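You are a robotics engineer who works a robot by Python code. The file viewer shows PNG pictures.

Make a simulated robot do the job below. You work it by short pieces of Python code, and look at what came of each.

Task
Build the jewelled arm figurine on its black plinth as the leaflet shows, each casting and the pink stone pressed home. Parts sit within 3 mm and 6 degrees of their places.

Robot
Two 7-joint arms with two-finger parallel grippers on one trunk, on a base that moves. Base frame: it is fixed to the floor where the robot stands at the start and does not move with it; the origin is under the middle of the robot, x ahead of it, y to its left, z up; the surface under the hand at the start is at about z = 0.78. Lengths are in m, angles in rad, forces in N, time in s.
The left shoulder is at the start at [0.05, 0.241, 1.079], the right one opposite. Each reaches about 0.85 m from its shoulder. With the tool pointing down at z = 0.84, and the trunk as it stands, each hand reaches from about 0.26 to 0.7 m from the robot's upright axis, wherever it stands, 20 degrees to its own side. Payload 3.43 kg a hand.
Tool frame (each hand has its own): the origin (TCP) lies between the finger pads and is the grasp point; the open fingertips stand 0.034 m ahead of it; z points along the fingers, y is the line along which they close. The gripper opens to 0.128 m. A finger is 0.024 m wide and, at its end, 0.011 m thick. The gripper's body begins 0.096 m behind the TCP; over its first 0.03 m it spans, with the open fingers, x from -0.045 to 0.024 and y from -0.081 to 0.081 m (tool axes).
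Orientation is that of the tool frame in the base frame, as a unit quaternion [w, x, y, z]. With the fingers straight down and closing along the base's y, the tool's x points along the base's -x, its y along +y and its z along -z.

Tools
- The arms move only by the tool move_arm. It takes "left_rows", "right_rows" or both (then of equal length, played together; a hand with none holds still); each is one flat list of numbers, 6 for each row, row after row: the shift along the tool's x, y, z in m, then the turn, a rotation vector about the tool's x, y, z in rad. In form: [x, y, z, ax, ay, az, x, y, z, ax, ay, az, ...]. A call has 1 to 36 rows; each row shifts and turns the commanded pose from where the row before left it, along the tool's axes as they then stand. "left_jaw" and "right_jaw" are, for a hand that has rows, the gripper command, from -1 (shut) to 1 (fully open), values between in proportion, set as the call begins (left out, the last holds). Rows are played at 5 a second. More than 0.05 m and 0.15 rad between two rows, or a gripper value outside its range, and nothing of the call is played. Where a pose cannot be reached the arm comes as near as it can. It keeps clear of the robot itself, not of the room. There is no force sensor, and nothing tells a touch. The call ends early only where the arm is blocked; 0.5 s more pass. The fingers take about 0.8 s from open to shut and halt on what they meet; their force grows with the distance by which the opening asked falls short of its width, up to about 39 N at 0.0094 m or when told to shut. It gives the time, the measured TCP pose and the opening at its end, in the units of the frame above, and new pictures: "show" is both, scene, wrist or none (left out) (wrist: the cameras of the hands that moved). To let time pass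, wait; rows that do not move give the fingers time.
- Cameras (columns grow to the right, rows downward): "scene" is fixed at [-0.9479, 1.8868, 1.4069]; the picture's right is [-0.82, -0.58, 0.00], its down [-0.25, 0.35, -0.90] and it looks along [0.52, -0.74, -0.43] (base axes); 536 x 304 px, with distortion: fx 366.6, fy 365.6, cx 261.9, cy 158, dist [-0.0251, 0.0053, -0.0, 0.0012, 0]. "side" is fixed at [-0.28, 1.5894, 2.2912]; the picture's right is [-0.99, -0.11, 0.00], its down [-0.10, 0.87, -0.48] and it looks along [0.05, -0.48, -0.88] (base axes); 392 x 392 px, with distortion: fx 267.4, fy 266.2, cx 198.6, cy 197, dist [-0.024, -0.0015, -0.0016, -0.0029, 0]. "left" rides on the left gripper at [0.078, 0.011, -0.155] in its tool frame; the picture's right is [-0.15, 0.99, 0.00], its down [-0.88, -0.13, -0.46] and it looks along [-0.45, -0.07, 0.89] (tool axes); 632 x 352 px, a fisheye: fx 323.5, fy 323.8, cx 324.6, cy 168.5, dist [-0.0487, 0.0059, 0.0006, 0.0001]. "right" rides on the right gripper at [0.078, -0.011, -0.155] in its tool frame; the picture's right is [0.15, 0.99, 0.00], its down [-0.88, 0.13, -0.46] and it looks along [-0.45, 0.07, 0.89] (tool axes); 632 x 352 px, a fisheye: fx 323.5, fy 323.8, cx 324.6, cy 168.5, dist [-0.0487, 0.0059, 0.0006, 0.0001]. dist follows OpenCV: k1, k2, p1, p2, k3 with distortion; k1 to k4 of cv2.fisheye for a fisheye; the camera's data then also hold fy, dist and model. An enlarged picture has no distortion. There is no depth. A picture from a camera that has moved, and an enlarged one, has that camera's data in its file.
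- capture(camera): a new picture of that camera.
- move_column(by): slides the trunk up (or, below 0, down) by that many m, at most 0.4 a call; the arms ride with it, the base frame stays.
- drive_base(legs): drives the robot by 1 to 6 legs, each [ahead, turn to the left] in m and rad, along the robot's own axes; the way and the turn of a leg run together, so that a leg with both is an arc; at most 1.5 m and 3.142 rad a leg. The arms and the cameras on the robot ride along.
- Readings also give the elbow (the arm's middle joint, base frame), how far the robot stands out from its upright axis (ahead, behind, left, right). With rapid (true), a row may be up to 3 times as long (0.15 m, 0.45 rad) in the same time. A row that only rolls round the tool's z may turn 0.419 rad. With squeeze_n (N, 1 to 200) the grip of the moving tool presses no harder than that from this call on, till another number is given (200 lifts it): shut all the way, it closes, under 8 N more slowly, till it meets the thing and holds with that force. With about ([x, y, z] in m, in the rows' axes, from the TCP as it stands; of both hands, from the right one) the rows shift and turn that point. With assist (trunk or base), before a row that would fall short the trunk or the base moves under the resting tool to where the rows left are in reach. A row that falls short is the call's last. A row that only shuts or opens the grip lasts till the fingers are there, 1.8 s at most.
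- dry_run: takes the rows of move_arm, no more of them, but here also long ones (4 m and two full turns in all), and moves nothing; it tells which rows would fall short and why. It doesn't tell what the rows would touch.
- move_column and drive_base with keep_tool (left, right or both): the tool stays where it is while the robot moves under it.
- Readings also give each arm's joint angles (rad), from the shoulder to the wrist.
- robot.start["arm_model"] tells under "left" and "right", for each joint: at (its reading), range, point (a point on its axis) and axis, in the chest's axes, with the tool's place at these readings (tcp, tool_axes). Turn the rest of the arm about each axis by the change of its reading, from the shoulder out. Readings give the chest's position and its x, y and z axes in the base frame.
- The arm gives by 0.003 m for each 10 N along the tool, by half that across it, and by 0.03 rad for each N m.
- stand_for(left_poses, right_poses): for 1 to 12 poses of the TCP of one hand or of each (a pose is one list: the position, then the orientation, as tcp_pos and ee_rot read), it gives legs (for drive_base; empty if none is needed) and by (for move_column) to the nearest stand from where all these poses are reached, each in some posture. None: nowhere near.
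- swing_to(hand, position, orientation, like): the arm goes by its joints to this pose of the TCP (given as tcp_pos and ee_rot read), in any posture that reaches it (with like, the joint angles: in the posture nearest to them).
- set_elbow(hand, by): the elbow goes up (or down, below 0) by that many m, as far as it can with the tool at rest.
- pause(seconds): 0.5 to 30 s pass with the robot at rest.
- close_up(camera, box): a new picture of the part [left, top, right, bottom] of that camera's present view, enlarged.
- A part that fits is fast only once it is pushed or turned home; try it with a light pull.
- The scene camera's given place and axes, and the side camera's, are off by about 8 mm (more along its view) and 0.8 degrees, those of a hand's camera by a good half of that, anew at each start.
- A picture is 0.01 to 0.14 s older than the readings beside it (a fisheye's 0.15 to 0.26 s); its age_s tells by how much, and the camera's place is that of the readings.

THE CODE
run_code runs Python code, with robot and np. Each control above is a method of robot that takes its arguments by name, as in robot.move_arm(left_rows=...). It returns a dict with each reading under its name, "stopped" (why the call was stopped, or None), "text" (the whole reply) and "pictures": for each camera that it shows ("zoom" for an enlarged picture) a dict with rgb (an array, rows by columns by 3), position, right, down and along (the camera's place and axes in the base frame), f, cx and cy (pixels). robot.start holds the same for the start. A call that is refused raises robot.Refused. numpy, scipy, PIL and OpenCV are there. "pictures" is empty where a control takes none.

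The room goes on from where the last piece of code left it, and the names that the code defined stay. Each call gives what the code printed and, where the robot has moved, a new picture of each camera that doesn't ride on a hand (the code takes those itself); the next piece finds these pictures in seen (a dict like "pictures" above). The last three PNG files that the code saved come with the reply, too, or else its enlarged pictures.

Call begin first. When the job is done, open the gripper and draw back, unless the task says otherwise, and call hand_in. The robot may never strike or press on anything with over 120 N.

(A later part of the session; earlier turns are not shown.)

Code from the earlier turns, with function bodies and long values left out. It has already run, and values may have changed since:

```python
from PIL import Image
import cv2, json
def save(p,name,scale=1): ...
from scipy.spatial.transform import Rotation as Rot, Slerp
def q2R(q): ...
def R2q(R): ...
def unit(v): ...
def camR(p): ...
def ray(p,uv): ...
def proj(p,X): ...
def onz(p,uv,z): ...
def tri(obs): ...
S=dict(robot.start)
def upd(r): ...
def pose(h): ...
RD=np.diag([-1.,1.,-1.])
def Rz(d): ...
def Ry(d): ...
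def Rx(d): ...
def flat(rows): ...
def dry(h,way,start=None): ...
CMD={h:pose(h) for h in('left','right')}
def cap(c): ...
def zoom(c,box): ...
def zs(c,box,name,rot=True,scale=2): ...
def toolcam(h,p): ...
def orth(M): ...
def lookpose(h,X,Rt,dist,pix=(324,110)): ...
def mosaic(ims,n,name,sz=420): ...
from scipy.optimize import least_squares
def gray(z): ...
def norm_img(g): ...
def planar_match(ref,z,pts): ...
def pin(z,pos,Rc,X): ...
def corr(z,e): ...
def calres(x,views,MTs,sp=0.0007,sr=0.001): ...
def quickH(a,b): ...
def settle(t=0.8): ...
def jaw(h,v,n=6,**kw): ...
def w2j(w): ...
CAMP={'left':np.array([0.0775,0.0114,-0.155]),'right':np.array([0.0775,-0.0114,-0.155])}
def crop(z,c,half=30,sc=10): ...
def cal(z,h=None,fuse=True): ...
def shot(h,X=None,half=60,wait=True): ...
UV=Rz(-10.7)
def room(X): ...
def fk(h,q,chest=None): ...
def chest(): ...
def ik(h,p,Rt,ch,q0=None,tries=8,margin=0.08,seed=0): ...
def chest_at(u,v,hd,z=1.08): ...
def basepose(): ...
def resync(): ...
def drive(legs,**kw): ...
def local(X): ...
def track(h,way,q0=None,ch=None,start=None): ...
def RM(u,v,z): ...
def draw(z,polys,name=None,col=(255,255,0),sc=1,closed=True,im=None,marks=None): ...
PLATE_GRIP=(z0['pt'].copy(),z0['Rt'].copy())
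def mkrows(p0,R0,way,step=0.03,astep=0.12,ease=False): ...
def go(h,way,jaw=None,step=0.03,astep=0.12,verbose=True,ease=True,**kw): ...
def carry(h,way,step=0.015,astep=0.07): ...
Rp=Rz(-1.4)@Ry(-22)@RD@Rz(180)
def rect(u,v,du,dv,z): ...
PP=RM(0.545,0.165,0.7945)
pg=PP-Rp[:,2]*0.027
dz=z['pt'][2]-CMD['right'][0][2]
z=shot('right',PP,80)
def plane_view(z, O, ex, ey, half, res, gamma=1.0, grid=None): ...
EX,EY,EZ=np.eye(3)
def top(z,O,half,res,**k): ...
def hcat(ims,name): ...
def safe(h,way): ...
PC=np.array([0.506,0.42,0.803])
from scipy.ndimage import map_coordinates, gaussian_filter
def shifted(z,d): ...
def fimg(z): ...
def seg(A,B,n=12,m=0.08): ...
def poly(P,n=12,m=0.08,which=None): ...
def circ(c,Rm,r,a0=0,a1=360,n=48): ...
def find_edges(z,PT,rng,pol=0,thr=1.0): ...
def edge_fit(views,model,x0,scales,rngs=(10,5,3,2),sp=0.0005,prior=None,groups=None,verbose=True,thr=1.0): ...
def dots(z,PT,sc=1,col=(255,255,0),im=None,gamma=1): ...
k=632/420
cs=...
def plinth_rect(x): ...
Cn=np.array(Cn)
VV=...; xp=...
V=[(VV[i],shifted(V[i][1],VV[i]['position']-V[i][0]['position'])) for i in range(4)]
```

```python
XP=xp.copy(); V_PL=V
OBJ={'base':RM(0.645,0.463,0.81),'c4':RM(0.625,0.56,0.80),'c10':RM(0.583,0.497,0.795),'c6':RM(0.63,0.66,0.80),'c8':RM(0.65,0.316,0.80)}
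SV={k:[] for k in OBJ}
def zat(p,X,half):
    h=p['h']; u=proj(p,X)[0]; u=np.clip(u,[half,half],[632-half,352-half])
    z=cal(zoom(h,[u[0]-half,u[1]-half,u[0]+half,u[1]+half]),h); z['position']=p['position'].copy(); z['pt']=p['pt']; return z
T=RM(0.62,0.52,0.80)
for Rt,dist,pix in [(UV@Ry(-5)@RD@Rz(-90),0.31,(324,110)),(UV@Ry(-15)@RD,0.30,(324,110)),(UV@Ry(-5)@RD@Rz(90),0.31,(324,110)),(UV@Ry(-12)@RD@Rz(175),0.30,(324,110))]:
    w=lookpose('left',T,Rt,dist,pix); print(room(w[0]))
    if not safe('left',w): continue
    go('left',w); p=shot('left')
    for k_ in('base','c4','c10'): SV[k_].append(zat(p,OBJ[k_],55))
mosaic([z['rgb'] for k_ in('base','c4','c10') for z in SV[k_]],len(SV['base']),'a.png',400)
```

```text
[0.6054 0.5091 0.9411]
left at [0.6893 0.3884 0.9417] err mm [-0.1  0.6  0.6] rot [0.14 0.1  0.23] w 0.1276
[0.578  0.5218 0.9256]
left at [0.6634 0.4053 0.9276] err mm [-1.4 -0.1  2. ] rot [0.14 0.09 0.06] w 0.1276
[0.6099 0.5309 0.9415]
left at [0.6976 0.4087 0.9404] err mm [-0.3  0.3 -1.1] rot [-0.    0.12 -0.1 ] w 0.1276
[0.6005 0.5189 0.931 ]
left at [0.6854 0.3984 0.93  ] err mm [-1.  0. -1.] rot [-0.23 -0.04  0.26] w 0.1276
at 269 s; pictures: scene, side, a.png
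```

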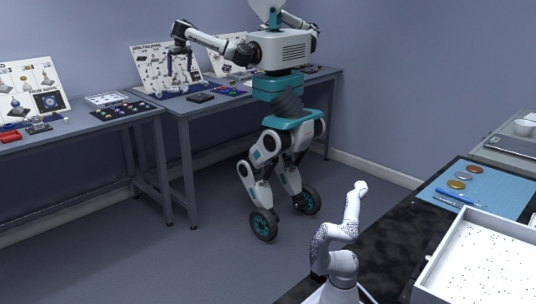

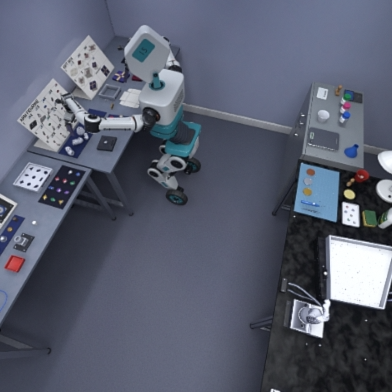

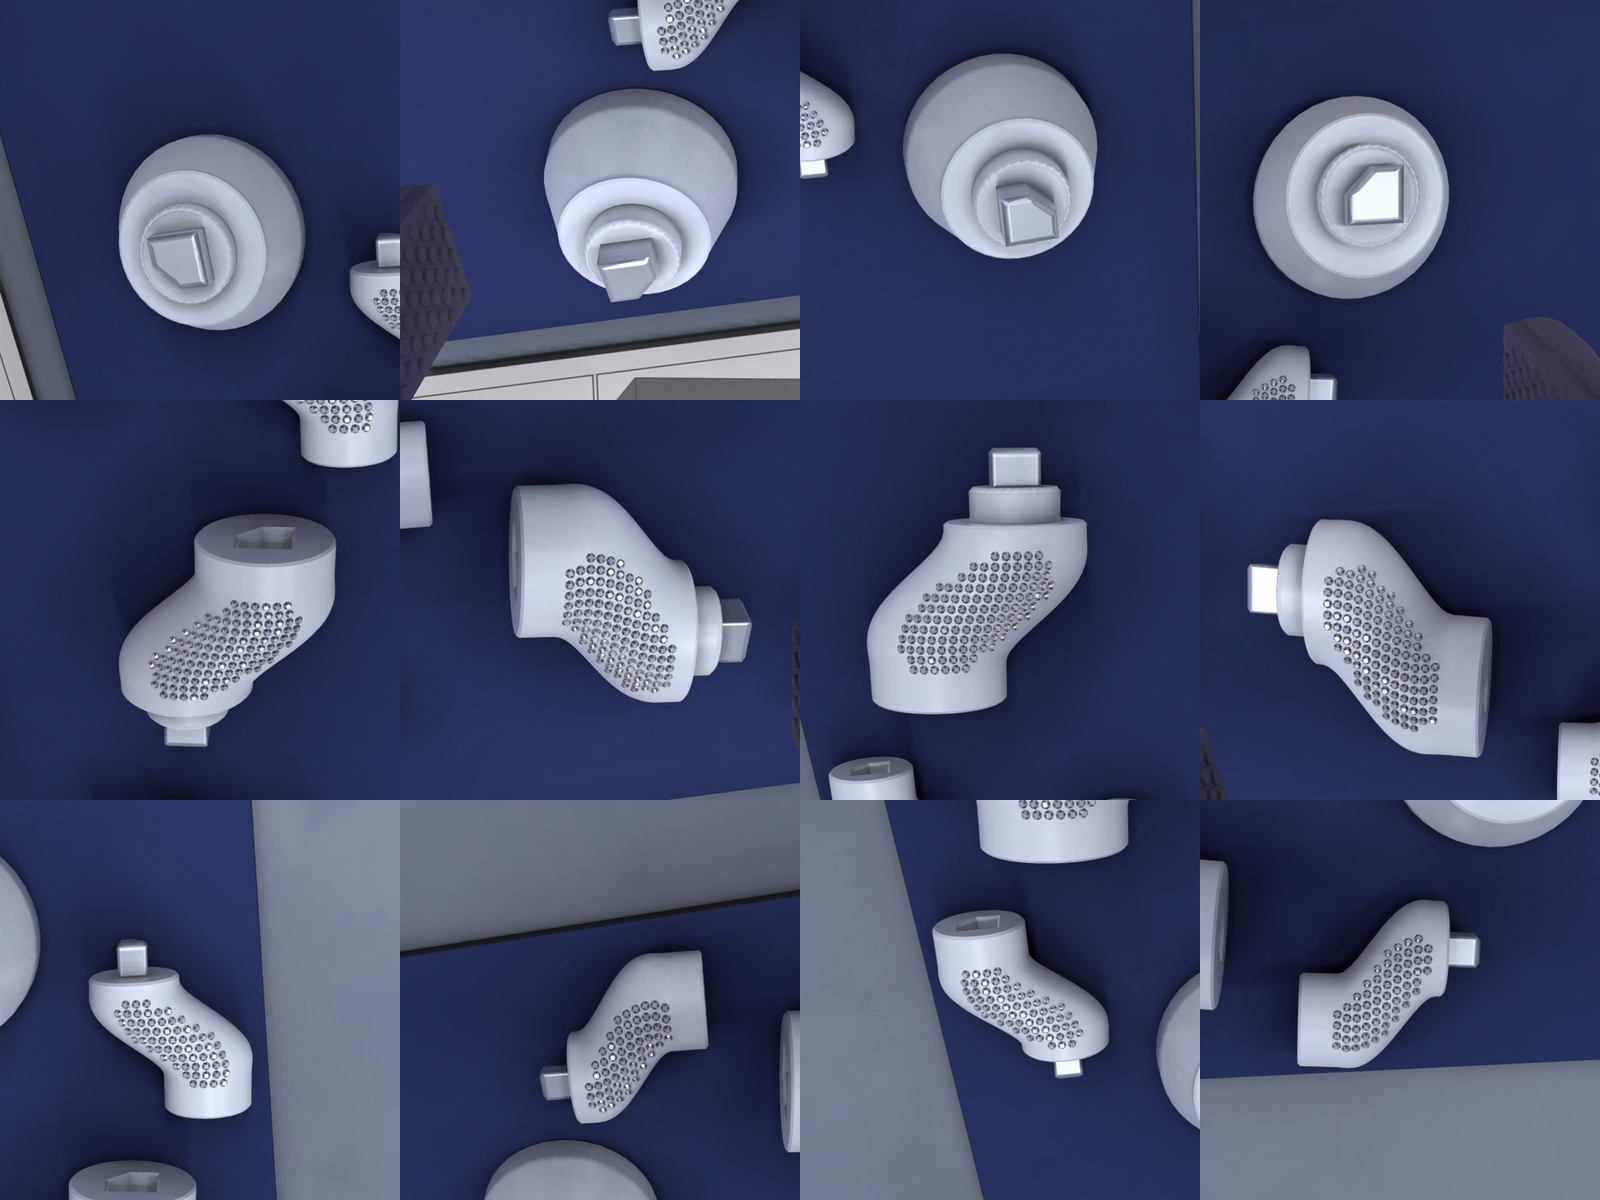

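```python
k=632/400
B=SV['base']
# peg top-face corners (front-left, front-right, back-right) in the four views
cs={'FR':[(202,229),(599-400,263),(1007-800,245),(1402-1200,221)],'FL':[(211,281),(648-400,260),(1002-800,201),(1350-1200,223)],'BR':[(151,235),(611-400,300),(1057-800,237),(1399-1200,168)]}
for n,c in cs.items(): print(n,tri([(B[i],np.array(c[i])*k) for i in range(4)]))
c0=tri([(B[i],np.array(c)*k) for i,c in enumerate([(193,248),(634-400,237),(1018-800,188),(1367-1200,195)])]); print(c0)
def pegpoly(c,Rm,a,cut=0.9,inset=0.0):
    # canonical: x back, y left; cut corner at back right
    b=a-inset; d=a*(1-cut)-inset*0.414
    return np.asarray(c)+np.array([[-b,-b,0],[-b,b,0],[b,b,0],[b,-d,0],[d,-b,0]])@Rm.T
I3=np.eye(3)
xb,BV=edge_fit(B,lambda x,i:circ(x[:3],I3,x[3],n=60),[*c0[0],0.019],[1e-3]*4,rngs=(10,5,3))
hcat([top(BV[3],[xb[0],xb[1],xb[2]+0.016],0.03,0.0001,grid=0.005),plane_view(BV[1],[xb[0],xb[1],xb[2]],-EY,EZ,0.04,0.0001333,grid=0.005)],'a.png')
```

```text
FR (array([0.7186, 0.3344, 0.834 ]), [1.14, 0.73, 0.16, 0.66])
FL (array([0.7211, 0.3474, 0.8351]), [1.13, 0.9, 0.51, 0.68])
BR (array([0.7315, 0.3321, 0.8344]), [1.1, 0.69, 0.11, 1.23])
(array([0.727 , 0.3393, 0.8162]), [0.33, 0.57, 0.68, 0.2])
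fit [0.7267 0.3398 0.8176 0.0207] med px 0.35 n 205 shift mm [ 0.4  0.5 -2.2 -1.8  1.2  2.5  0.3 -0.8 -1.2 -0.1 -0.6  1.2]
at 269 s; pictures: a.png
```

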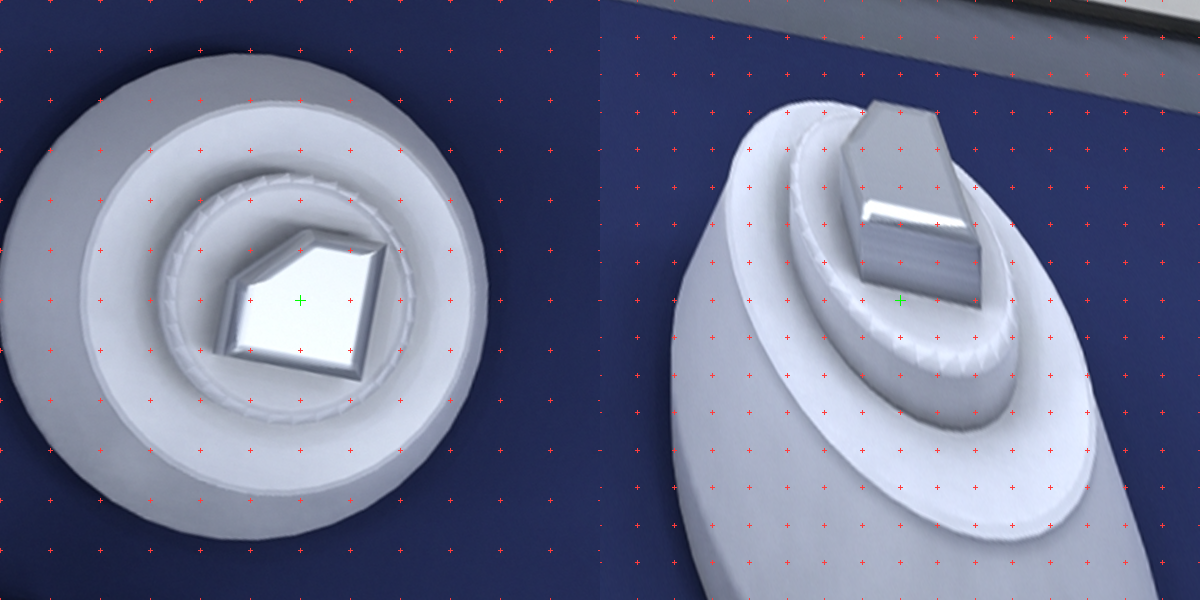

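```python
def pegmodel(x,i): return poly(pegpoly(x[:3],Rz(x[3]),x[4],x[5]),10,0.15)
xq,_=edge_fit([BV[0],BV[2],BV[3]],pegmodel,[0.7265,0.3398,0.835,79.5,0.006,0.9],[1e-3]*3+[1,1e-3,0.1],rngs=(5,3,2),sp=0)
hcat([dots(z,pegmodel(xq,0))[150:500,150:500] for z in BV],'a.png')
Rg=Rz(79.5)@RD; pg=np.array([0.7267,0.3398,0.826+0.034])
print(safe('left',[(pg+[0,0,0.06],Rz(20)@RD@Rz(60)),(pg+[0,0,0.04],Rg),(pg,Rg)]), S['left_joint angles'])
```

```text
fit [ 0.7265  0.3397  0.8343 78.7719  0.0058  0.8693] med px 0.51 n 148 shift mm []
left hand would fall short: row 4, 5, 6, 7, 8, 9, 10, 11, 12, 13, 14, 15, 16, 17 (row 4: joint 1, 2 at its end (1 is at the shoulder); short by 0.007 m and 0.192 rad; another posture of the arm reaches the last pose; with assist the robot looks for a place fro
False [-1.066, 2.423, 1.049, 1.424, 1.843, -1.292, -2.417]
at 269 s; pictures: scene, side, a.png
```

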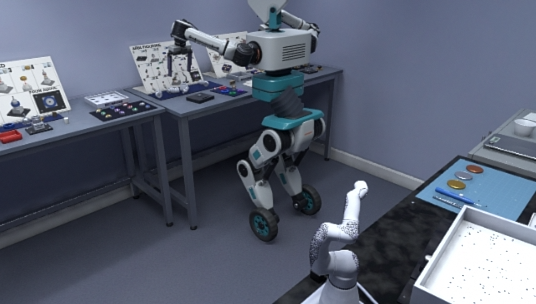

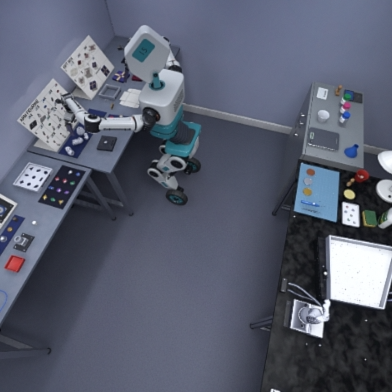

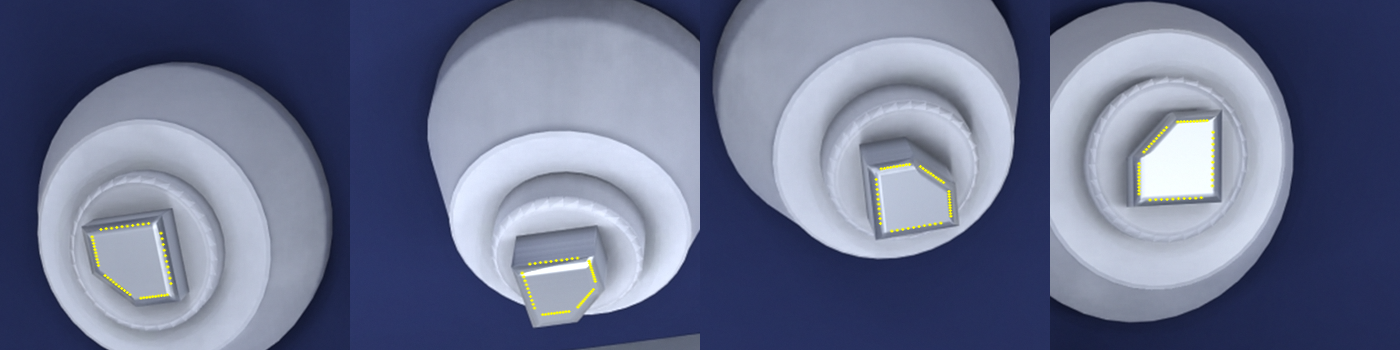

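```python
print(room(S['left_elbow']))
r=upd(robot.set_elbow(hand='left',by=-0.12)); print(r['stopped'],room(S['left_elbow']),S['left_joint angles'])
Rg=Rz(79)@RD
way=[(RM(0.60,0.48,0.93),Rz(-30)@RD),(pg+[0,0,0.04],Rg),(pg,Rg)]
print(safe('left',way)); print(track('left',way))
```

```text
[0.2939 0.6776 1.187 ]
None [0.2954 0.6788 1.1719] [-1.131, 2.398, 1.162, 1.422, 1.777, -1.353, -2.405]
left hand would fall short: row 7, 8, 9, 10, 11, 12, 13, 14, 15, 16, 17, 18 (row 7: joint 1, 2 at its end (1 is at the shoulder); short by 0.005 m and 0.279 rad; another posture of the arm reaches the last pose; with assist the robot looks for a place from whi
False
[None, None, None]
at 270 s; pictures: scene, side
```

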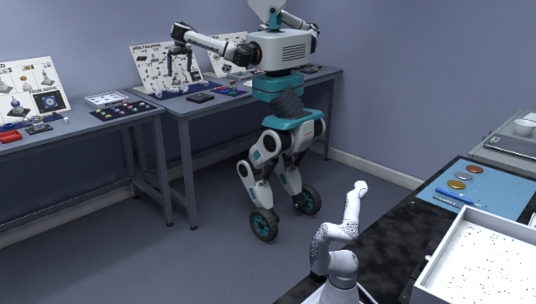

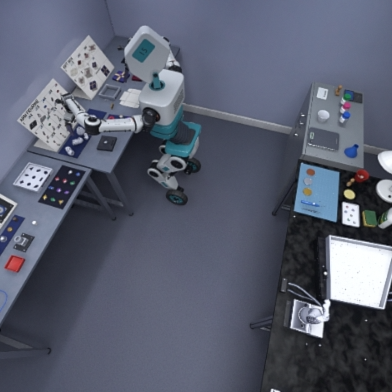

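```python
def iks(h,w,ch=None,n=14,top_=4):
    o=ik(h,w[0],w[1],ch or chest(),None,n); seen_=[]
    for m,q,e in o:
        if all(np.abs(q-s).max()>0.5 for s in seen_): seen_.append(q); print('  ',m,np.round(q,2),'elbow',np.round(room(e),2))
        if len(seen_)>=top_: break
    return seen_
print('pick'); a=iks('left',(pg,Rg))
print('place'); b=iks('left',(np.array([0.510,0.4266,0.88]),Rz(-1.5)@RD))
print('hover'); c=iks('left',(RM(0.50,0.50,1.0),Rz(30)@RD))
```

```text
pick
   0.44 [ 1.64  0.36 -1.66  0.77 -1.48  1.57 -1.15] elbow [0.37 0.57 1.09]
   0.09 [ 1.37 -0.31  0.88  0.77 -0.97 -1.84  1.28] elbow [0.37 0.4  1.03]
place
   0.35 [ 1.65  1.09 -1.53  2.04 -1.49  1.66 -2.  ] elbow [0.24 0.75 1.09]
   0.31 [ 1.57  1.08 -1.43  2.04  1.63 -1.69  1.14] elbow [0.24 0.75 1.08]
   0.29 [-0.71  2.27  0.64  2.04  1.97 -1.18  1.02] elbow [0.23 0.71 1.22]
hover
   0.22 [ 1.98  0.82 -1.65  1.58 -1.29  1.79 -1.62] elbow [0.28 0.7  1.16]
   0.12 [-0.74  2.45  0.87  1.58  2.18 -1.49  1.37] elbow [0.25 0.67 1.25]
at 270 s; pictures: none, as the robot has not moved
```

```python
w0=(RM(0.45,0.55,1.03),Rz(-60)@RD)
if safe('left',w0): go('left',w0)
def swing(h,w,like):
    r=upd(robot.swing_to(hand=h,position=[float(v) for v in w[0]],orientation=R2q(w[1]),like=[float(v) for v in like]))
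    settle(0.6); p=cal(cap(h),h); CMD[h]=(np.array(w[0],float),w[1]); print('swing',r['stopped'],S[h+'_joint angles'],(p['pt']-w[0])*1000,np.degrees(Rot.from_matrix(p['Rt']@w[1].T).as_rotvec()))
w1=(RM(0.47,0.50,1.0),Rz(0)@RD)
o=ik('left',*w1,chest(),[1.9,0.9,-1.6,1.6,1.8,-1.75,1.0],1); print(o)
swing('left',w1,o[0][1])
way=[(pg+[0,0,0.04],Rg),(pg,Rg)]; print(safe('left',way))
```

```text
left at [0.542  0.4565 1.0306] err mm [-2.3 -0.4  0.6] rot [-0.1   0.06  0.1 ] w 0.1276
[(0.15, array([ 1.9068,  0.8844, -1.509 ,  1.7116,  1.8353, -1.8551,  1.0826]), array([0.4032, 0.648 , 1.1469]))]
swing None [2.0, 0.887, -1.635, 1.712, 1.883, -1.796, 1.065] [-0.0227  0.1689  0.5641] [-0.0811 -0.0136  0.0305]
True
at 281 s; pictures: scene, side
```

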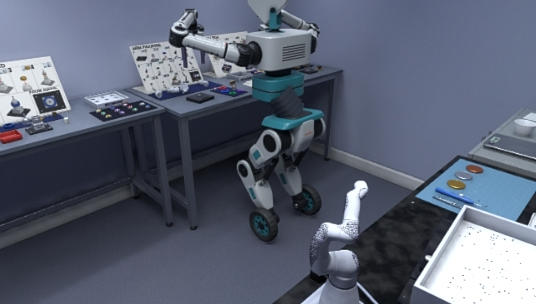

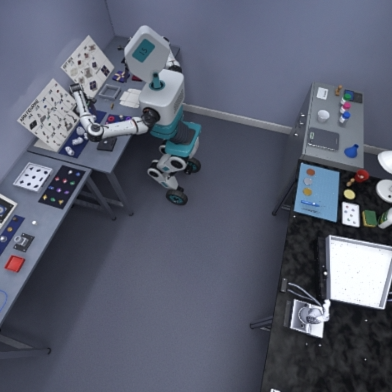

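```python
go('left',(pg+[0,0,0.03],Rg),jaw=w2j(0.036))
z=shot('left',np.array([0.7267,0.3398,0.825]),60)
def basemodel(x,i): return np.r_[circ([x[0],x[1],x[2]],I3,0.0207,n=60)]
xh,_=edge_fit([z],basemodel,xb[:3],[1e-3]*3,sp=0,prior=lambda x:[(x[2]-0.8176)/0.0005])
print(z['pt']-CMD['left'][0])
Image.fromarray(dots(z,np.r_[basemodel(xh,0),poly(pegpoly([xh[0],xh[1],xh[2]+0.0167],Rz(79),0.0058))])).save('a.png')
```

```text
left at [0.7279 0.3401 0.8891] err mm [ 1.2  0.3 -0.9] rot [-0.04  0.41 -0.03] w 0.0354
fit [0.7273 0.3391 0.8198] med px 0.05 n 56 shift mm []
[ 0.0014  0.0002 -0.0004]
at 285 s; pictures: scene, side, a.png
```

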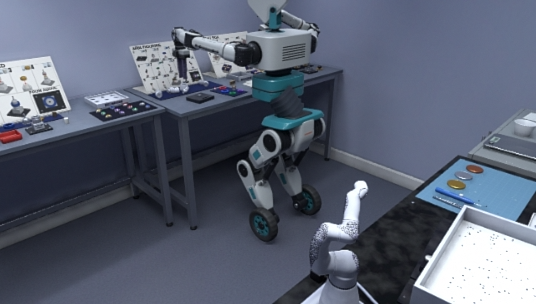

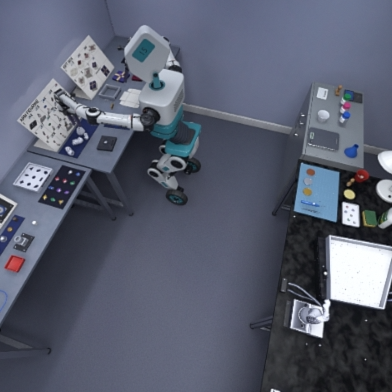

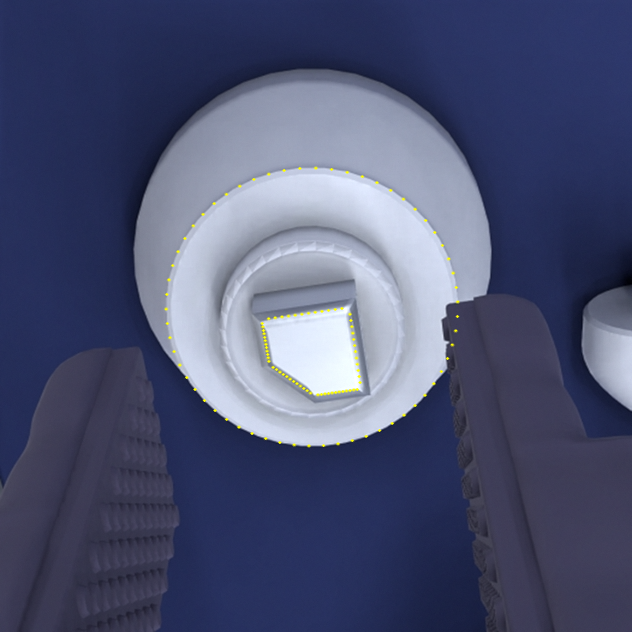

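```python
pg=np.array([0.7258,0.3396,0.8612])
go('left',(pg,Rg),step=0.006)
z=shot('left',np.array([0.7267,0.3398,0.825]),60); zs0=zoom('side',[60,115,100,145]); 
r=jaw('left',-1,8,squeeze_n=200); print(S['left_width'])
z1=shot('left',np.array([0.7267,0.3398,0.825]),60)
go('left',(pg+[0,0,0.012],Rg),step=0.004)
z2=shot('left',np.array([0.7267,0.3398,0.837]),60)
mosaic([z['rgb'],z1['rgb'],z2['rgb']],3,'a.png',450)
```

```text
left at [0.7252 0.3387 0.861 ] err mm [-0.6 -0.9 -0.2] rot [-0.13  0.34 -0.2 ] w 0.0354
0.0131
left at [0.7253 0.3388 0.8724] err mm [-0.5 -0.8 -0.8] rot [-0.13  0.34 -0.2 ] w 0.0131
at 294 s; pictures: scene, side, a.png
```

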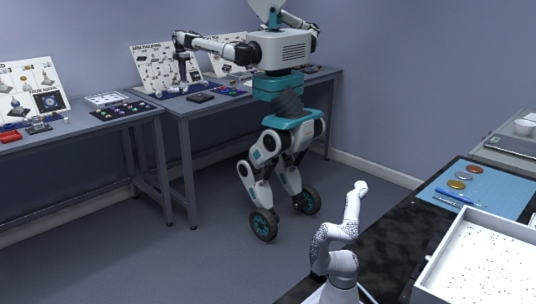

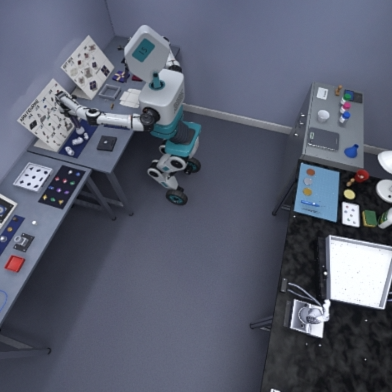

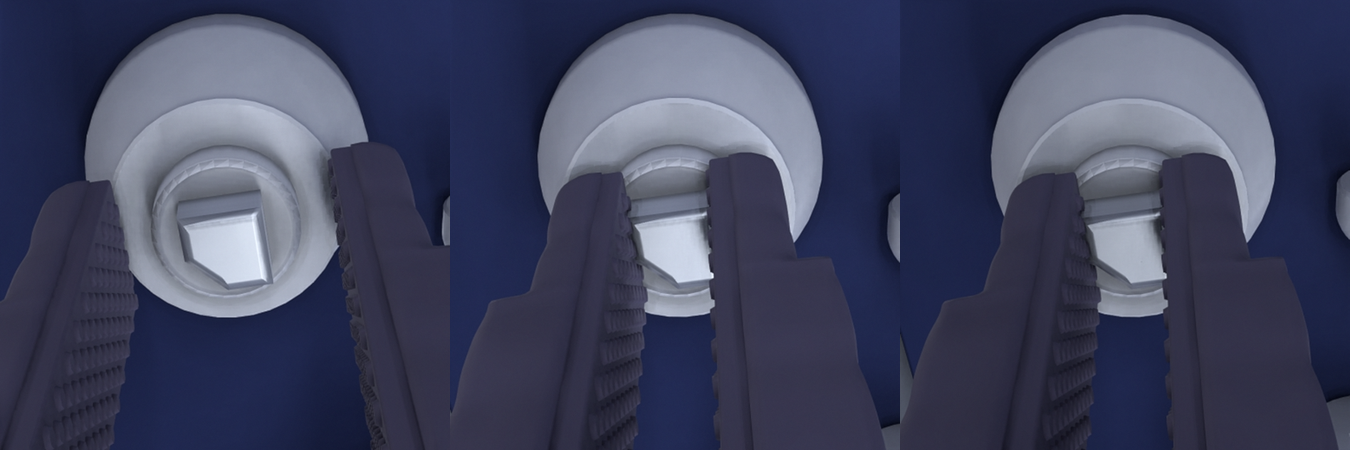

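```python
Rpl=Rz(-1.5)@RD
carry('left',[(pg+[0,0,0.05],Rg)])
way=[(np.array([0.60,0.42,0.93]),Rz(40)@RD),(np.array([0.56,0.43,1.04]),Rpl)]
if safe('left',way): carry('left',way)
def campose(h,C,Rt): return (np.asarray(C,float)-Rt@CAMP[h],Rt)
wo=campose('right',[0.46,0.10,0.845],Rz(83)@Ry(-85)@RD); print(room(wo[0]),S['right_joint angles'])
s_=iks('right',wo)
print(S['left_joint angles'])
```

```text
left at [0.7252 0.3406 0.9121] err mm [-0.6  1.   0.9] rot [-0.13  0.34 -0.2 ] w 0.0131
left at [0.5994 0.4194 0.9295] err mm [-0.6 -0.6 -0.5] rot [-0.04  0.11 -0.01] w 0.0131
left at [0.5597 0.4296 1.0401] err mm [-0.3 -0.4  0.1] rot [-0.   -0.11  0.12] w 0.0131
[0.4117 0.3438 0.9087] [1.665, 0.983, -1.049, 2.173, -1.513, 1.829, 0.986]
   0.7 [ 1.22  0.61 -1.6   1.81 -0.21  0.43  1.39] elbow [ 0.3  -0.16  0.98]
   0.7 [ 0.52  0.32 -0.69  1.81  1.75 -0.97 -0.99] elbow [ 0.22 -0.08  0.82]
   0.32 [ 1.55  0.54 -2.02  1.81 -2.54 -0.49 -2.41] elbow [ 0.33 -0.14  1.06]
   0.12 [ 0.27 -0.28 -0.13  1.81  1.24 -1.64 -1.04] elbow [0.16 0.09 0.79]
[2.082, 0.899, -1.627, 1.623, 1.915, -1.892, 0.958]
at 302 s; pictures: scene, side
```

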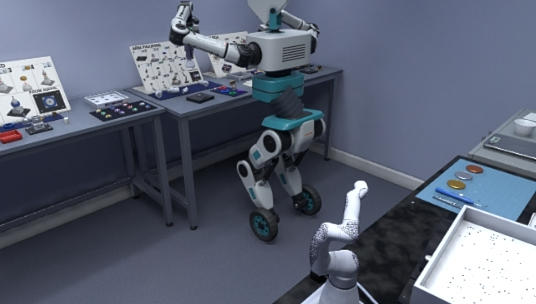

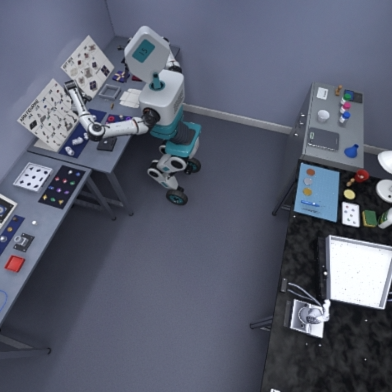

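```python
Ro=Rz(83)@Ry(-85)@RD
way=[(RM(0.44,0.12,1.0),Rz(83)@RD),(RM(0.42,0.25,1.0),Ro),campose('right',[0.47,0.07,0.85],Ro)]
print(safe('right',way)); 
for o in track('right',way): print(o and (o[0],o[1],room(o[2])))
```

```text
True
(0.4, array([ 2.1731,  0.5306, -1.8257,  1.7167, -1.0546,  1.5687,  2.6007]), array([ 0.287 , -0.1386,  1.2267]))
(0.58, array([ 1.2816,  0.89  , -1.3878,  1.9319, -0.3605,  0.6448,  1.7257]), array([ 0.2564, -0.2263,  1.0173]))
(0.73, array([ 1.1114,  0.6634, -1.4324,  1.7828, -0.4353,  0.55  ,  1.5791]), array([ 0.286 , -0.1738,  0.9626]))
at 302 s; pictures: scene, side
```

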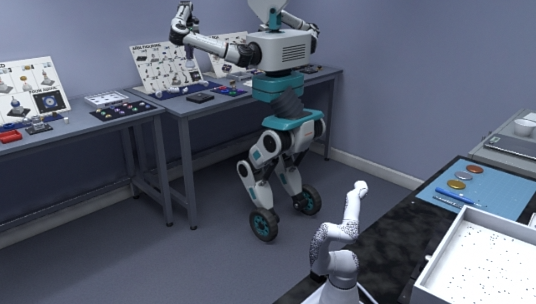

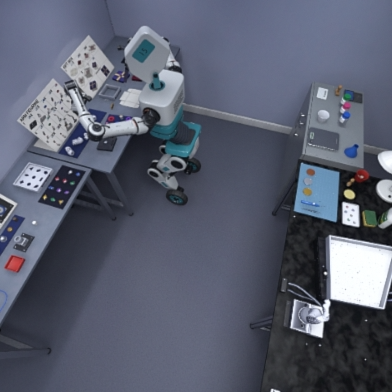

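```python
go('right',way); print(room(S['right_elbow']),S['right_joint angles'])
carry('left',(np.array([0.51,0.40,1.06]),Rpl))
sock=CMD['left'][0]-[0,0,0.0792]
z=shot('right',sock,40); save(z['full'],'a.png',1.5); save(z,'b.png'); zS=z
```

```text
right at [0.4778 0.2303 0.9142] err mm [-0.5 -1.1  0.5] rot [-0.18 -0.18  0.01] w 0.1279
[ 0.2673 -0.1648  0.9255] [0.935, 0.634, -1.208, 1.784, -0.731, 0.635, 1.789]
left at [0.5102 0.4002 1.0603] err mm [0.2 0.2 0.3] rot [-0.   -0.11  0.12] w 0.0131
at 314 s; pictures: scene, side, a.png, b.png
```

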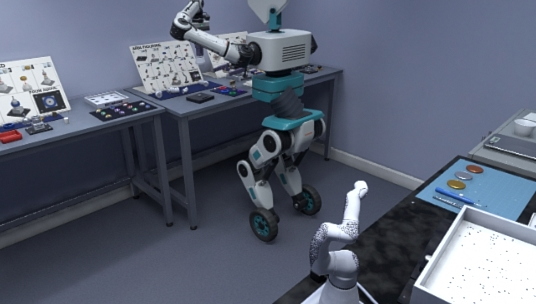

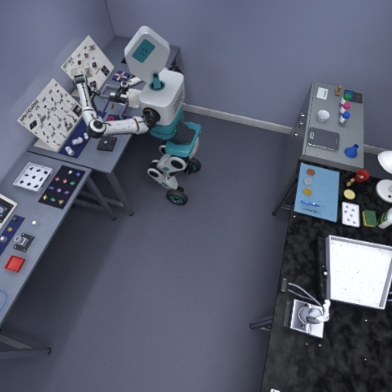

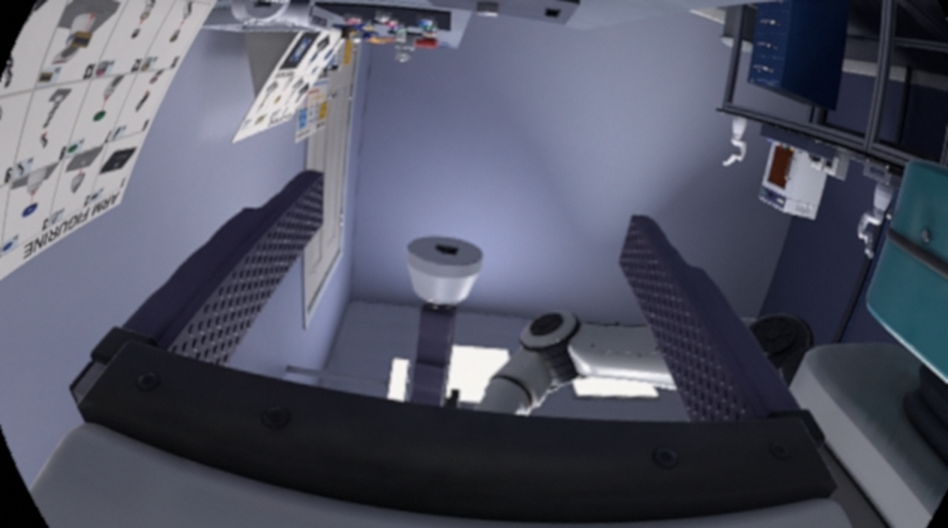

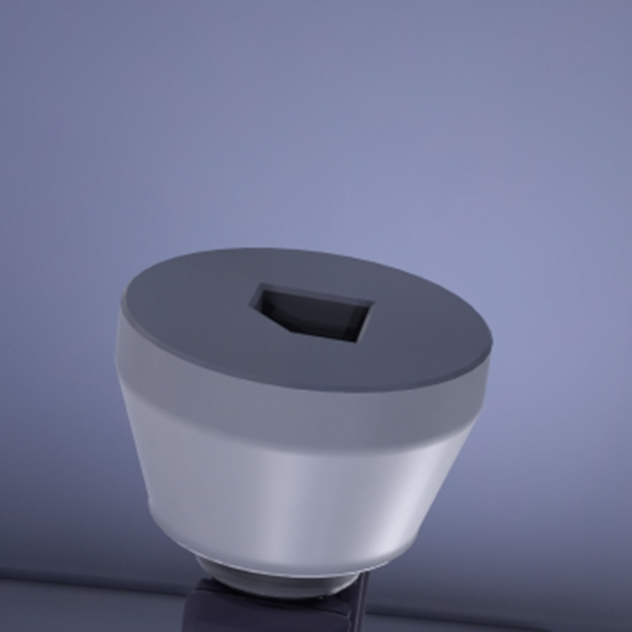

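```python
zL=shot('left',sock+[0,0,0.03],60,wait=False)
c0=onz(zS,[[307,320]],sock[2])[0]; print(c0,sock)
def bm(x,i):
    Rm=Rot.from_rotvec([x[4],x[5],0]).as_matrix()
    if i==0: return circ(x[:3],Rm,x[3],n=60)
    return np.r_[circ(x[:3]+Rm[:,2]*0.0356,Rm,0.0207,110,250,30),circ(x[:3]+Rm[:,2]*0.0005,Rm,x[3]+0.0003,130,230,20)]
xs,VV=edge_fit([zS,zL],bm,[*sock,0.0275,0,0],[1e-3]*4+[0.02]*2,rngs=(15,8,4,3),sp=0.0007)
hcat([top(VV[0],xs[:3],0.03,0.0001,grid=0.005,gamma=0.6),dots(VV[1],bm(xs,1))],'a.png')
```

```text
[0.5115 0.3973 0.9808] [0.51   0.4    0.9808]
fit [ 0.5108  0.3952  0.9785  0.0269 -0.0037 -0.0073] med px 0.27 n 116 shift mm [ 0.4  4.8  1.3 -0.4 -4.8 -1.3]
at 314 s; pictures: a.png
```

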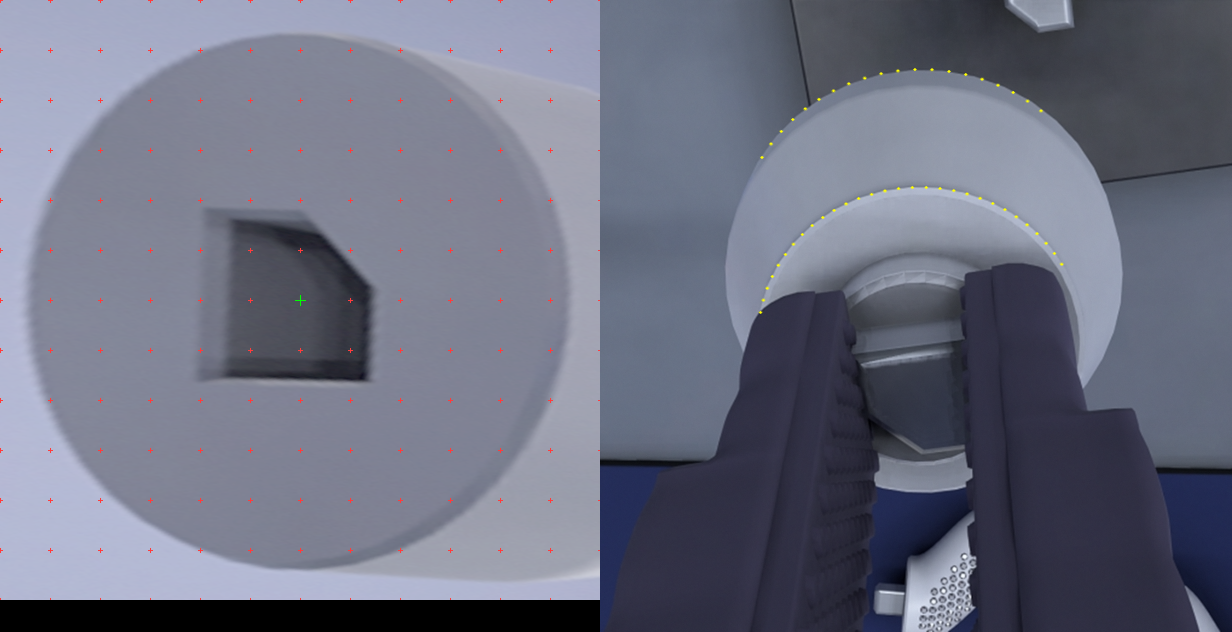

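```python
Rp_=Rz(XP[3]); PEG0=np.array([XP[0],XP[1],0.8])+Rp_@[0.005,0,0]; print(PEG0)
carry('left',[(PEG0+[0,0,0.0792+0.04],Rpl)])
go('left',(PEG0+[0,0,0.0792+0.016],Rpl),step=0.006)
go('right',campose('right',[0.50,0.09,0.835],Rz(88)@Ry(-80)@RD),step=0.015); print(room(S['right_elbow']))
zR=shot('right',PEG0+[0,0,0.02],45); zL=shot('left',PEG0,100,wait=False)
hcat([zR['rgb'][::-1,::-1],zL['rgb']],'a.png')
```

```text
[0.5101 0.4265 0.8   ]
left at [0.5096 0.4278 0.9178] err mm [-0.5  1.3 -1.4] rot [-0.   -0.11  0.12] w 0.0131
left at [0.5101 0.426  0.8953] err mm [ 0.  -0.5  0.1] rot [-0.   -0.11  0.12] w 0.0131
right at [0.4929 0.256  0.8838] err mm [-1.5 -0.4 -0.6] rot [ 0.13  0.05 -0.08] w 0.1279
[ 0.2962 -0.1322  0.932 ]
at 322 s; pictures: scene, side, a.png
```

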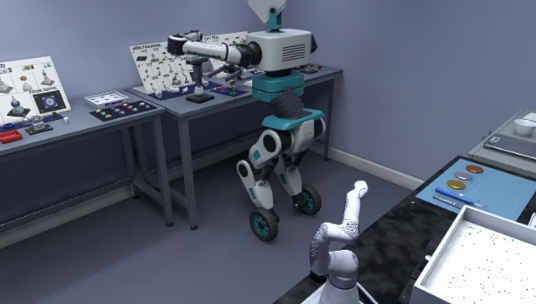

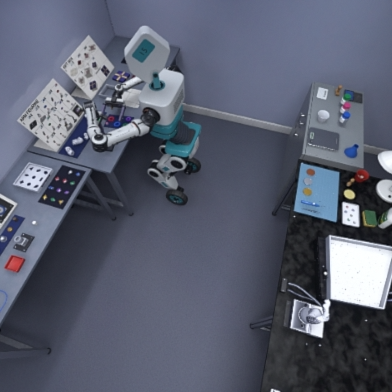

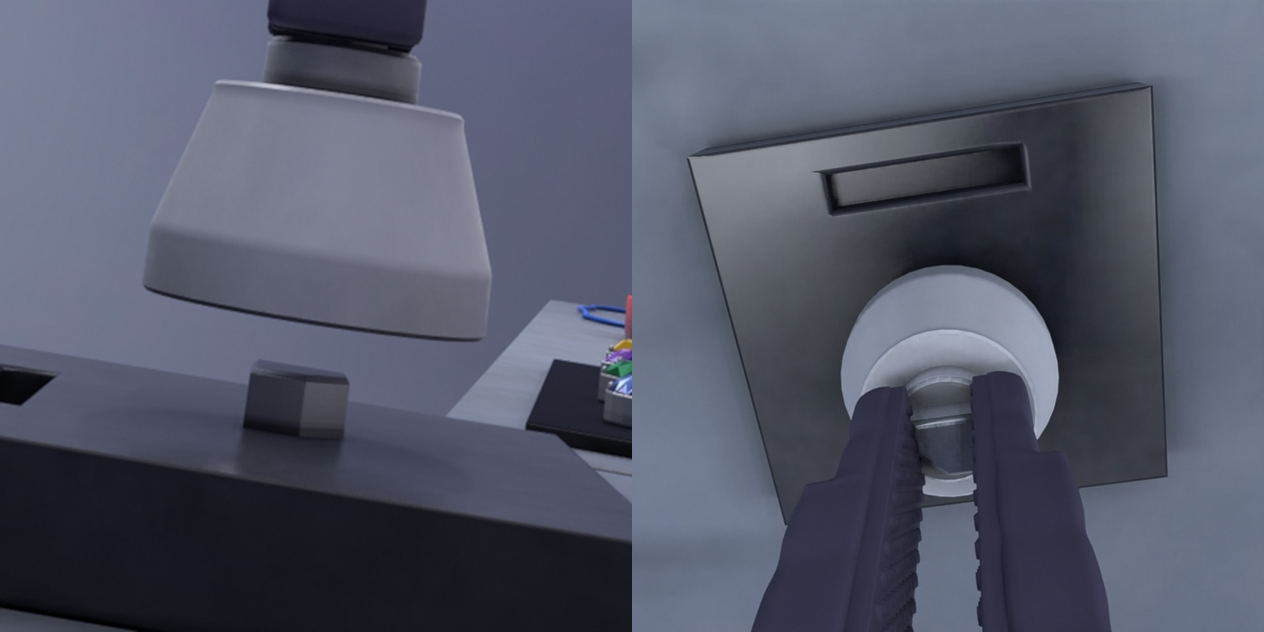

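```python
def sideframe(z,O):
    d=np.asarray(O)-z['position']; d[2]=0; d=unit(d); return np.cross(d,EZ),d   # picture right, depth
def side(z,O,half=0.035,res=0.0001,**k): return plane_view(z,O,sideframe(z,O)[0],EZ,half,res,**k)
def sil(z,O,h0,h1,r,win=0.002,n=12):
    # left and right silhouette positions (m along picture right) of something near O, between heights h0..h1 above O
    ex=sideframe(z,O)[0]; F=fimg(z); out=[]
    for sg in(-1,1):
        s=sg*r+np.arange(-win,win,0.00002); hs=np.linspace(h0,h1,n)
        X=np.asarray(O)+s[None,:,None]*ex+hs[:,None,None]*EZ; u=proj(z,X.reshape(-1,3))
        P=np.stack([map_coordinates(F[...,c],[u[:,1],u[:,0]],order=1).reshape(n,-1).mean(0) for c in range(3)],-1)
        g=np.linalg.norm(P[16:]-P[:-16],axis=1); out.append(s[8:-8][g.argmax()])
    return np.array(out)
def ctr(z,O,h0,h1,r,win=0.002,name=''):
    e=sil(z,O,h0,h1,r,win); print(name,'edges',np.round(e*1000,2),'centre %.2f width %.2f'%(e.mean()*1000,(e[1]-e[0])*1000)); return e.mean()
a=ctr(zR,PEG0,0.002,0.006,0.008,name='peg'); b=ctr(zR,PEG0,0.018,0.023,0.0275,name='cast'); c=ctr(zR,PEG0,0.054,0.057,0.0125,name='collar')
print(sideframe(zR,PEG0))
def plinth_fix(z,which=None):
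    x,_=edge_fit([z],lambda x,i:poly(plinth_rect(XP+[x[0],x[1],x[2],x[3],0,0]),25,which=which),[0,0,0,0],[1e-3]*3+[1],sp=0,rngs=(8,4,3),prior=lambda x:np.r_[x[:3]/0.001]); return x
d=plinth_fix(zL); zL2=shifted(zL,-d[:3])
def bm(x,i): return np.r_[circ(np.r_[x[:2],x[2]+0.0356],I3,0.0207,110,250,30),circ(np.r_[x[:2],x[2]+0.0008],I3,0.0275,130,230,20)]
xs,_=edge_fit([zL2],bm,PEG0+[0,0,0.016],[1e-3]*3,sp=0,prior=lambda x:[(x[2]-0.816)/0.0003]); print((xs-PEG0)*1000)
hcat([side(zR,PEG0+[0,0,0.025],grid=0.005)],'a.png')
```

```text
peg edges [-7.8   8.14] centre 0.17 width 15.94
cast edges [-27.16  28.78] centre 0.81 width 55.94
collar edges [-12.04  13.08] centre 0.52 width 25.12
(array([ 0.9989, -0.0476,  0.    ]), array([0.0476, 0.9989, 0.    ]))
fit [ 0.0013 -0.0005  0.0005  0.0754] med px 0.51 n 89 shift mm []
fit [0.5099 0.4264 0.8152] med px 0.54 n 48 shift mm []
[-0.1502 -0.0778 15.1833]
at 322 s; pictures: a.png
```

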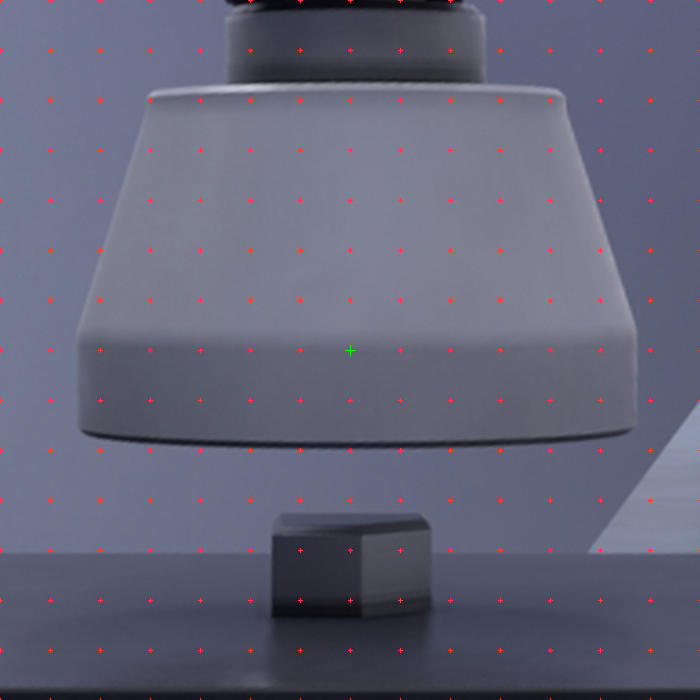

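```python
def nudge(h,d=(0,0,0),rot=(0,0,0),about=None,step=0.002,astep=0.02,verbose=True,**kw):
    p,Rm=CMD[h]; dR=Rot.from_rotvec(np.radians(rot)).as_matrix(); a=p if about is None else np.asarray(about)
    return go(h,(a+dR@(p-a)+np.asarray(d)/1000.,dR@Rm),step=step,astep=astep,verbose=verbose,**kw)
nudge('left',(-0.6,0,-6.5),(0,0.4,0),PEG0+[0,0,0.017])
zR=shot('right',PEG0+[0,0,0.02],45); zL=shot('left',PEG0,100,wait=False)
a=ctr(zR,PEG0,0.001,0.005,0.008,name='peg'); b=ctr(zR,PEG0,0.012,0.017,0.028,name='cast'); c=ctr(zR,PEG0,0.0475,0.0505,0.0125,name='collar')
d=plinth_fix(zL); zL2=shifted(zL,-d[:3])
xs,_=edge_fit([zL2],bm,PEG0+[0,0,0.009],[1e-3]*3,sp=0,prior=lambda x:[(x[2]-0.809)/0.0003]); print((xs-PEG0)*1000)
hcat([side(zR,PEG0+[0,0,0.025],res=0.00014,grid=0.005)],'a.png')
```

```text
left at [0.5097 0.4262 0.8876] err mm [-0.3 -0.3 -1.1] rot [0.12 0.06 0.01] w 0.013
peg edges [-7.8  8.1] centre 0.15 width 15.90
cast edges [-27.86  27.6 ] centre -0.13 width 55.46
collar edges [-12.6  12.6] centre 0.00 width 25.20
fit [ 0.0001 -0.0001 -0.      0.0898] med px 0.67 n 90 shift mm []
fit [0.5093 0.4267 0.8089] med px 0.23 n 48 shift mm []
[-0.7461  0.2011  8.8955]
at 325 s; pictures: scene, side, a.png
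```

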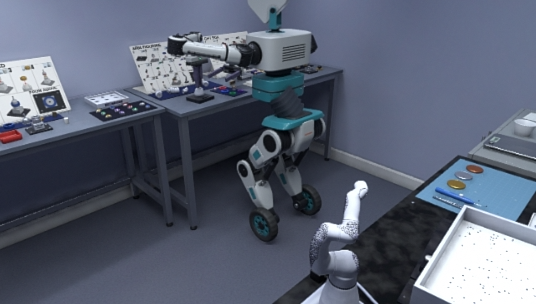

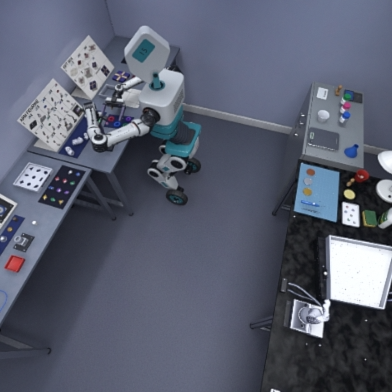

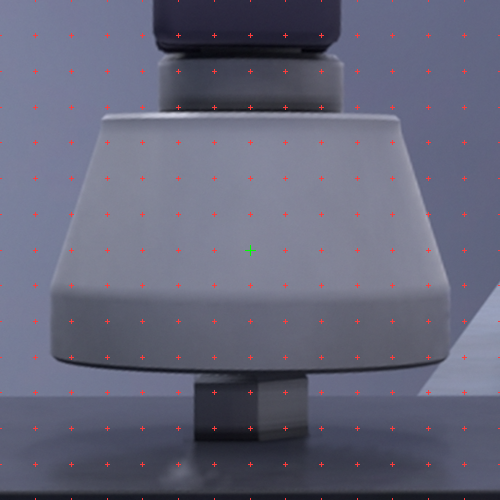

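```python
ims=[]
for dz in(-4,-4,-3):
    nudge('left',(0,-0.05,dz),step=0.001)
    zR=shot('right',PEG0+[0,0,0.02],45); ims.append(side(zR,PEG0+[0,0,0.025],res=0.00014,grid=0.005))
hcat(ims,'a.png')
```

```text
left at [0.509  0.4277 0.8838] err mm [-1.   1.2 -0.9] rot [0.12 0.06 0.01] w 0.013
left at [0.5091 0.4266 0.8793] err mm [-0.9  0.2 -1.4] rot [0.12 0.06 0.01] w 0.013
left at [0.5102 0.4263 0.8772] err mm [ 0.2 -0.1 -0.5] rot [0.12 0.06 0.01] w 0.013
at 333 s; pictures: scene, side, a.png
```

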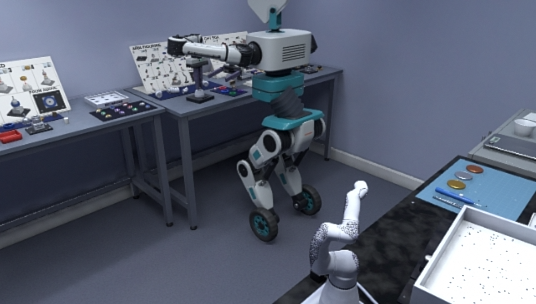

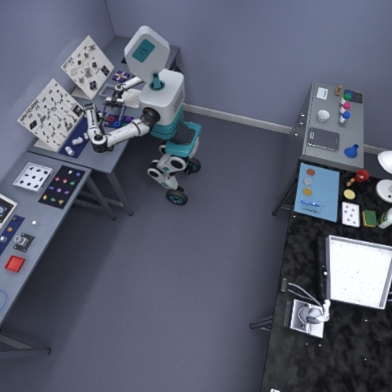

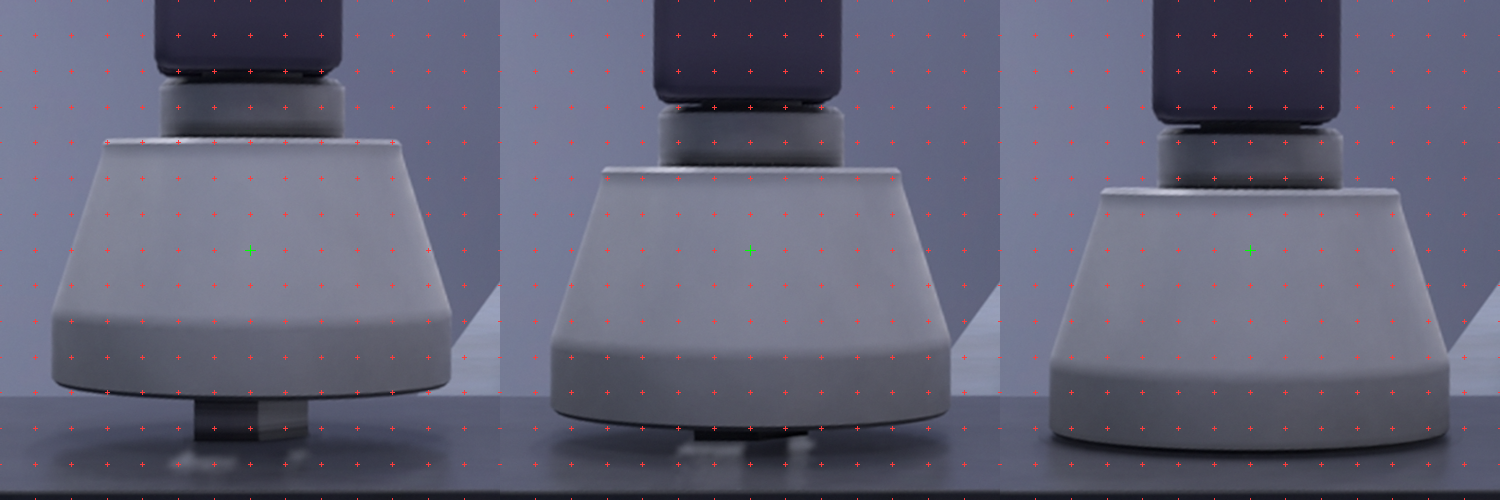

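```python
def hedge(z,O,x0,x1,h,win=0.003,n=12):
    ex=sideframe(z,O)[0]; F=fimg(z); s=h+np.arange(-win,win,0.00002); xs_=np.linspace(x0,x1,n)
    X=np.asarray(O)+s[None,:,None]*EZ+xs_[:,None,None]*ex; u=proj(z,X.reshape(-1,3))
    P=np.stack([map_coordinates(F[...,c],[u[:,1],u[:,0]],order=1).reshape(n,-1).mean(0) for c in range(3)],-1)
    g=np.linalg.norm(P[16:]-P[:-16],axis=1); return s[8:-8][g.argmax()]
zR0=zR
def same(z,z0):
    q=dict(z); 
    for k_ in('position','right','down','along'): q[k_]=z0[k_]
    return q
print(hedge(zR,PEG0,0.014,0.018,0.034)*1000,hedge(zR,PEG0,-0.04,-0.032,0.0045)*1000)
ims=[]
for dz in(-2,-2,-2):
    nudge('left',(0,0,dz),step=0.001)
    zR=same(shot('right',PEG0+[0,0,0.02],45),zR0); ims.append(side(zR,PEG0+[0,0,0.025],res=0.00014,grid=0.005))
    print('shoulder',hedge(zR,PEG0,0.014,0.018,0.033)*1000,'plinth far edge',hedge(zR,PEG0,-0.04,-0.032,0.0045)*1000)
hcat(ims,'a.png')
```

```text
33.70000000000001 4.4800000000000075
left at [0.5103 0.4268 0.8769] err mm [0.3 0.4 1.2] rot [ 0.01 -0.06  0.24] w 0.013
shoulder 33.20000000000001 plinth far edge 4.4400000000000075
left at [0.5103 0.4268 0.8769] err mm [0.3 0.4 3.2] rot [ 0.01 -0.06  0.24] w 0.013
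shoulder 33.02000000000001 plinth far edge 4.340000000000007
left at [0.5103 0.4267 0.8769] err mm [0.3 0.3 5.2] rot [ 0.   -0.17  0.24] w 0.013
shoulder 32.76000000000001 plinth far edge 4.160000000000006
at 340 s; pictures: scene, side, a.png
```

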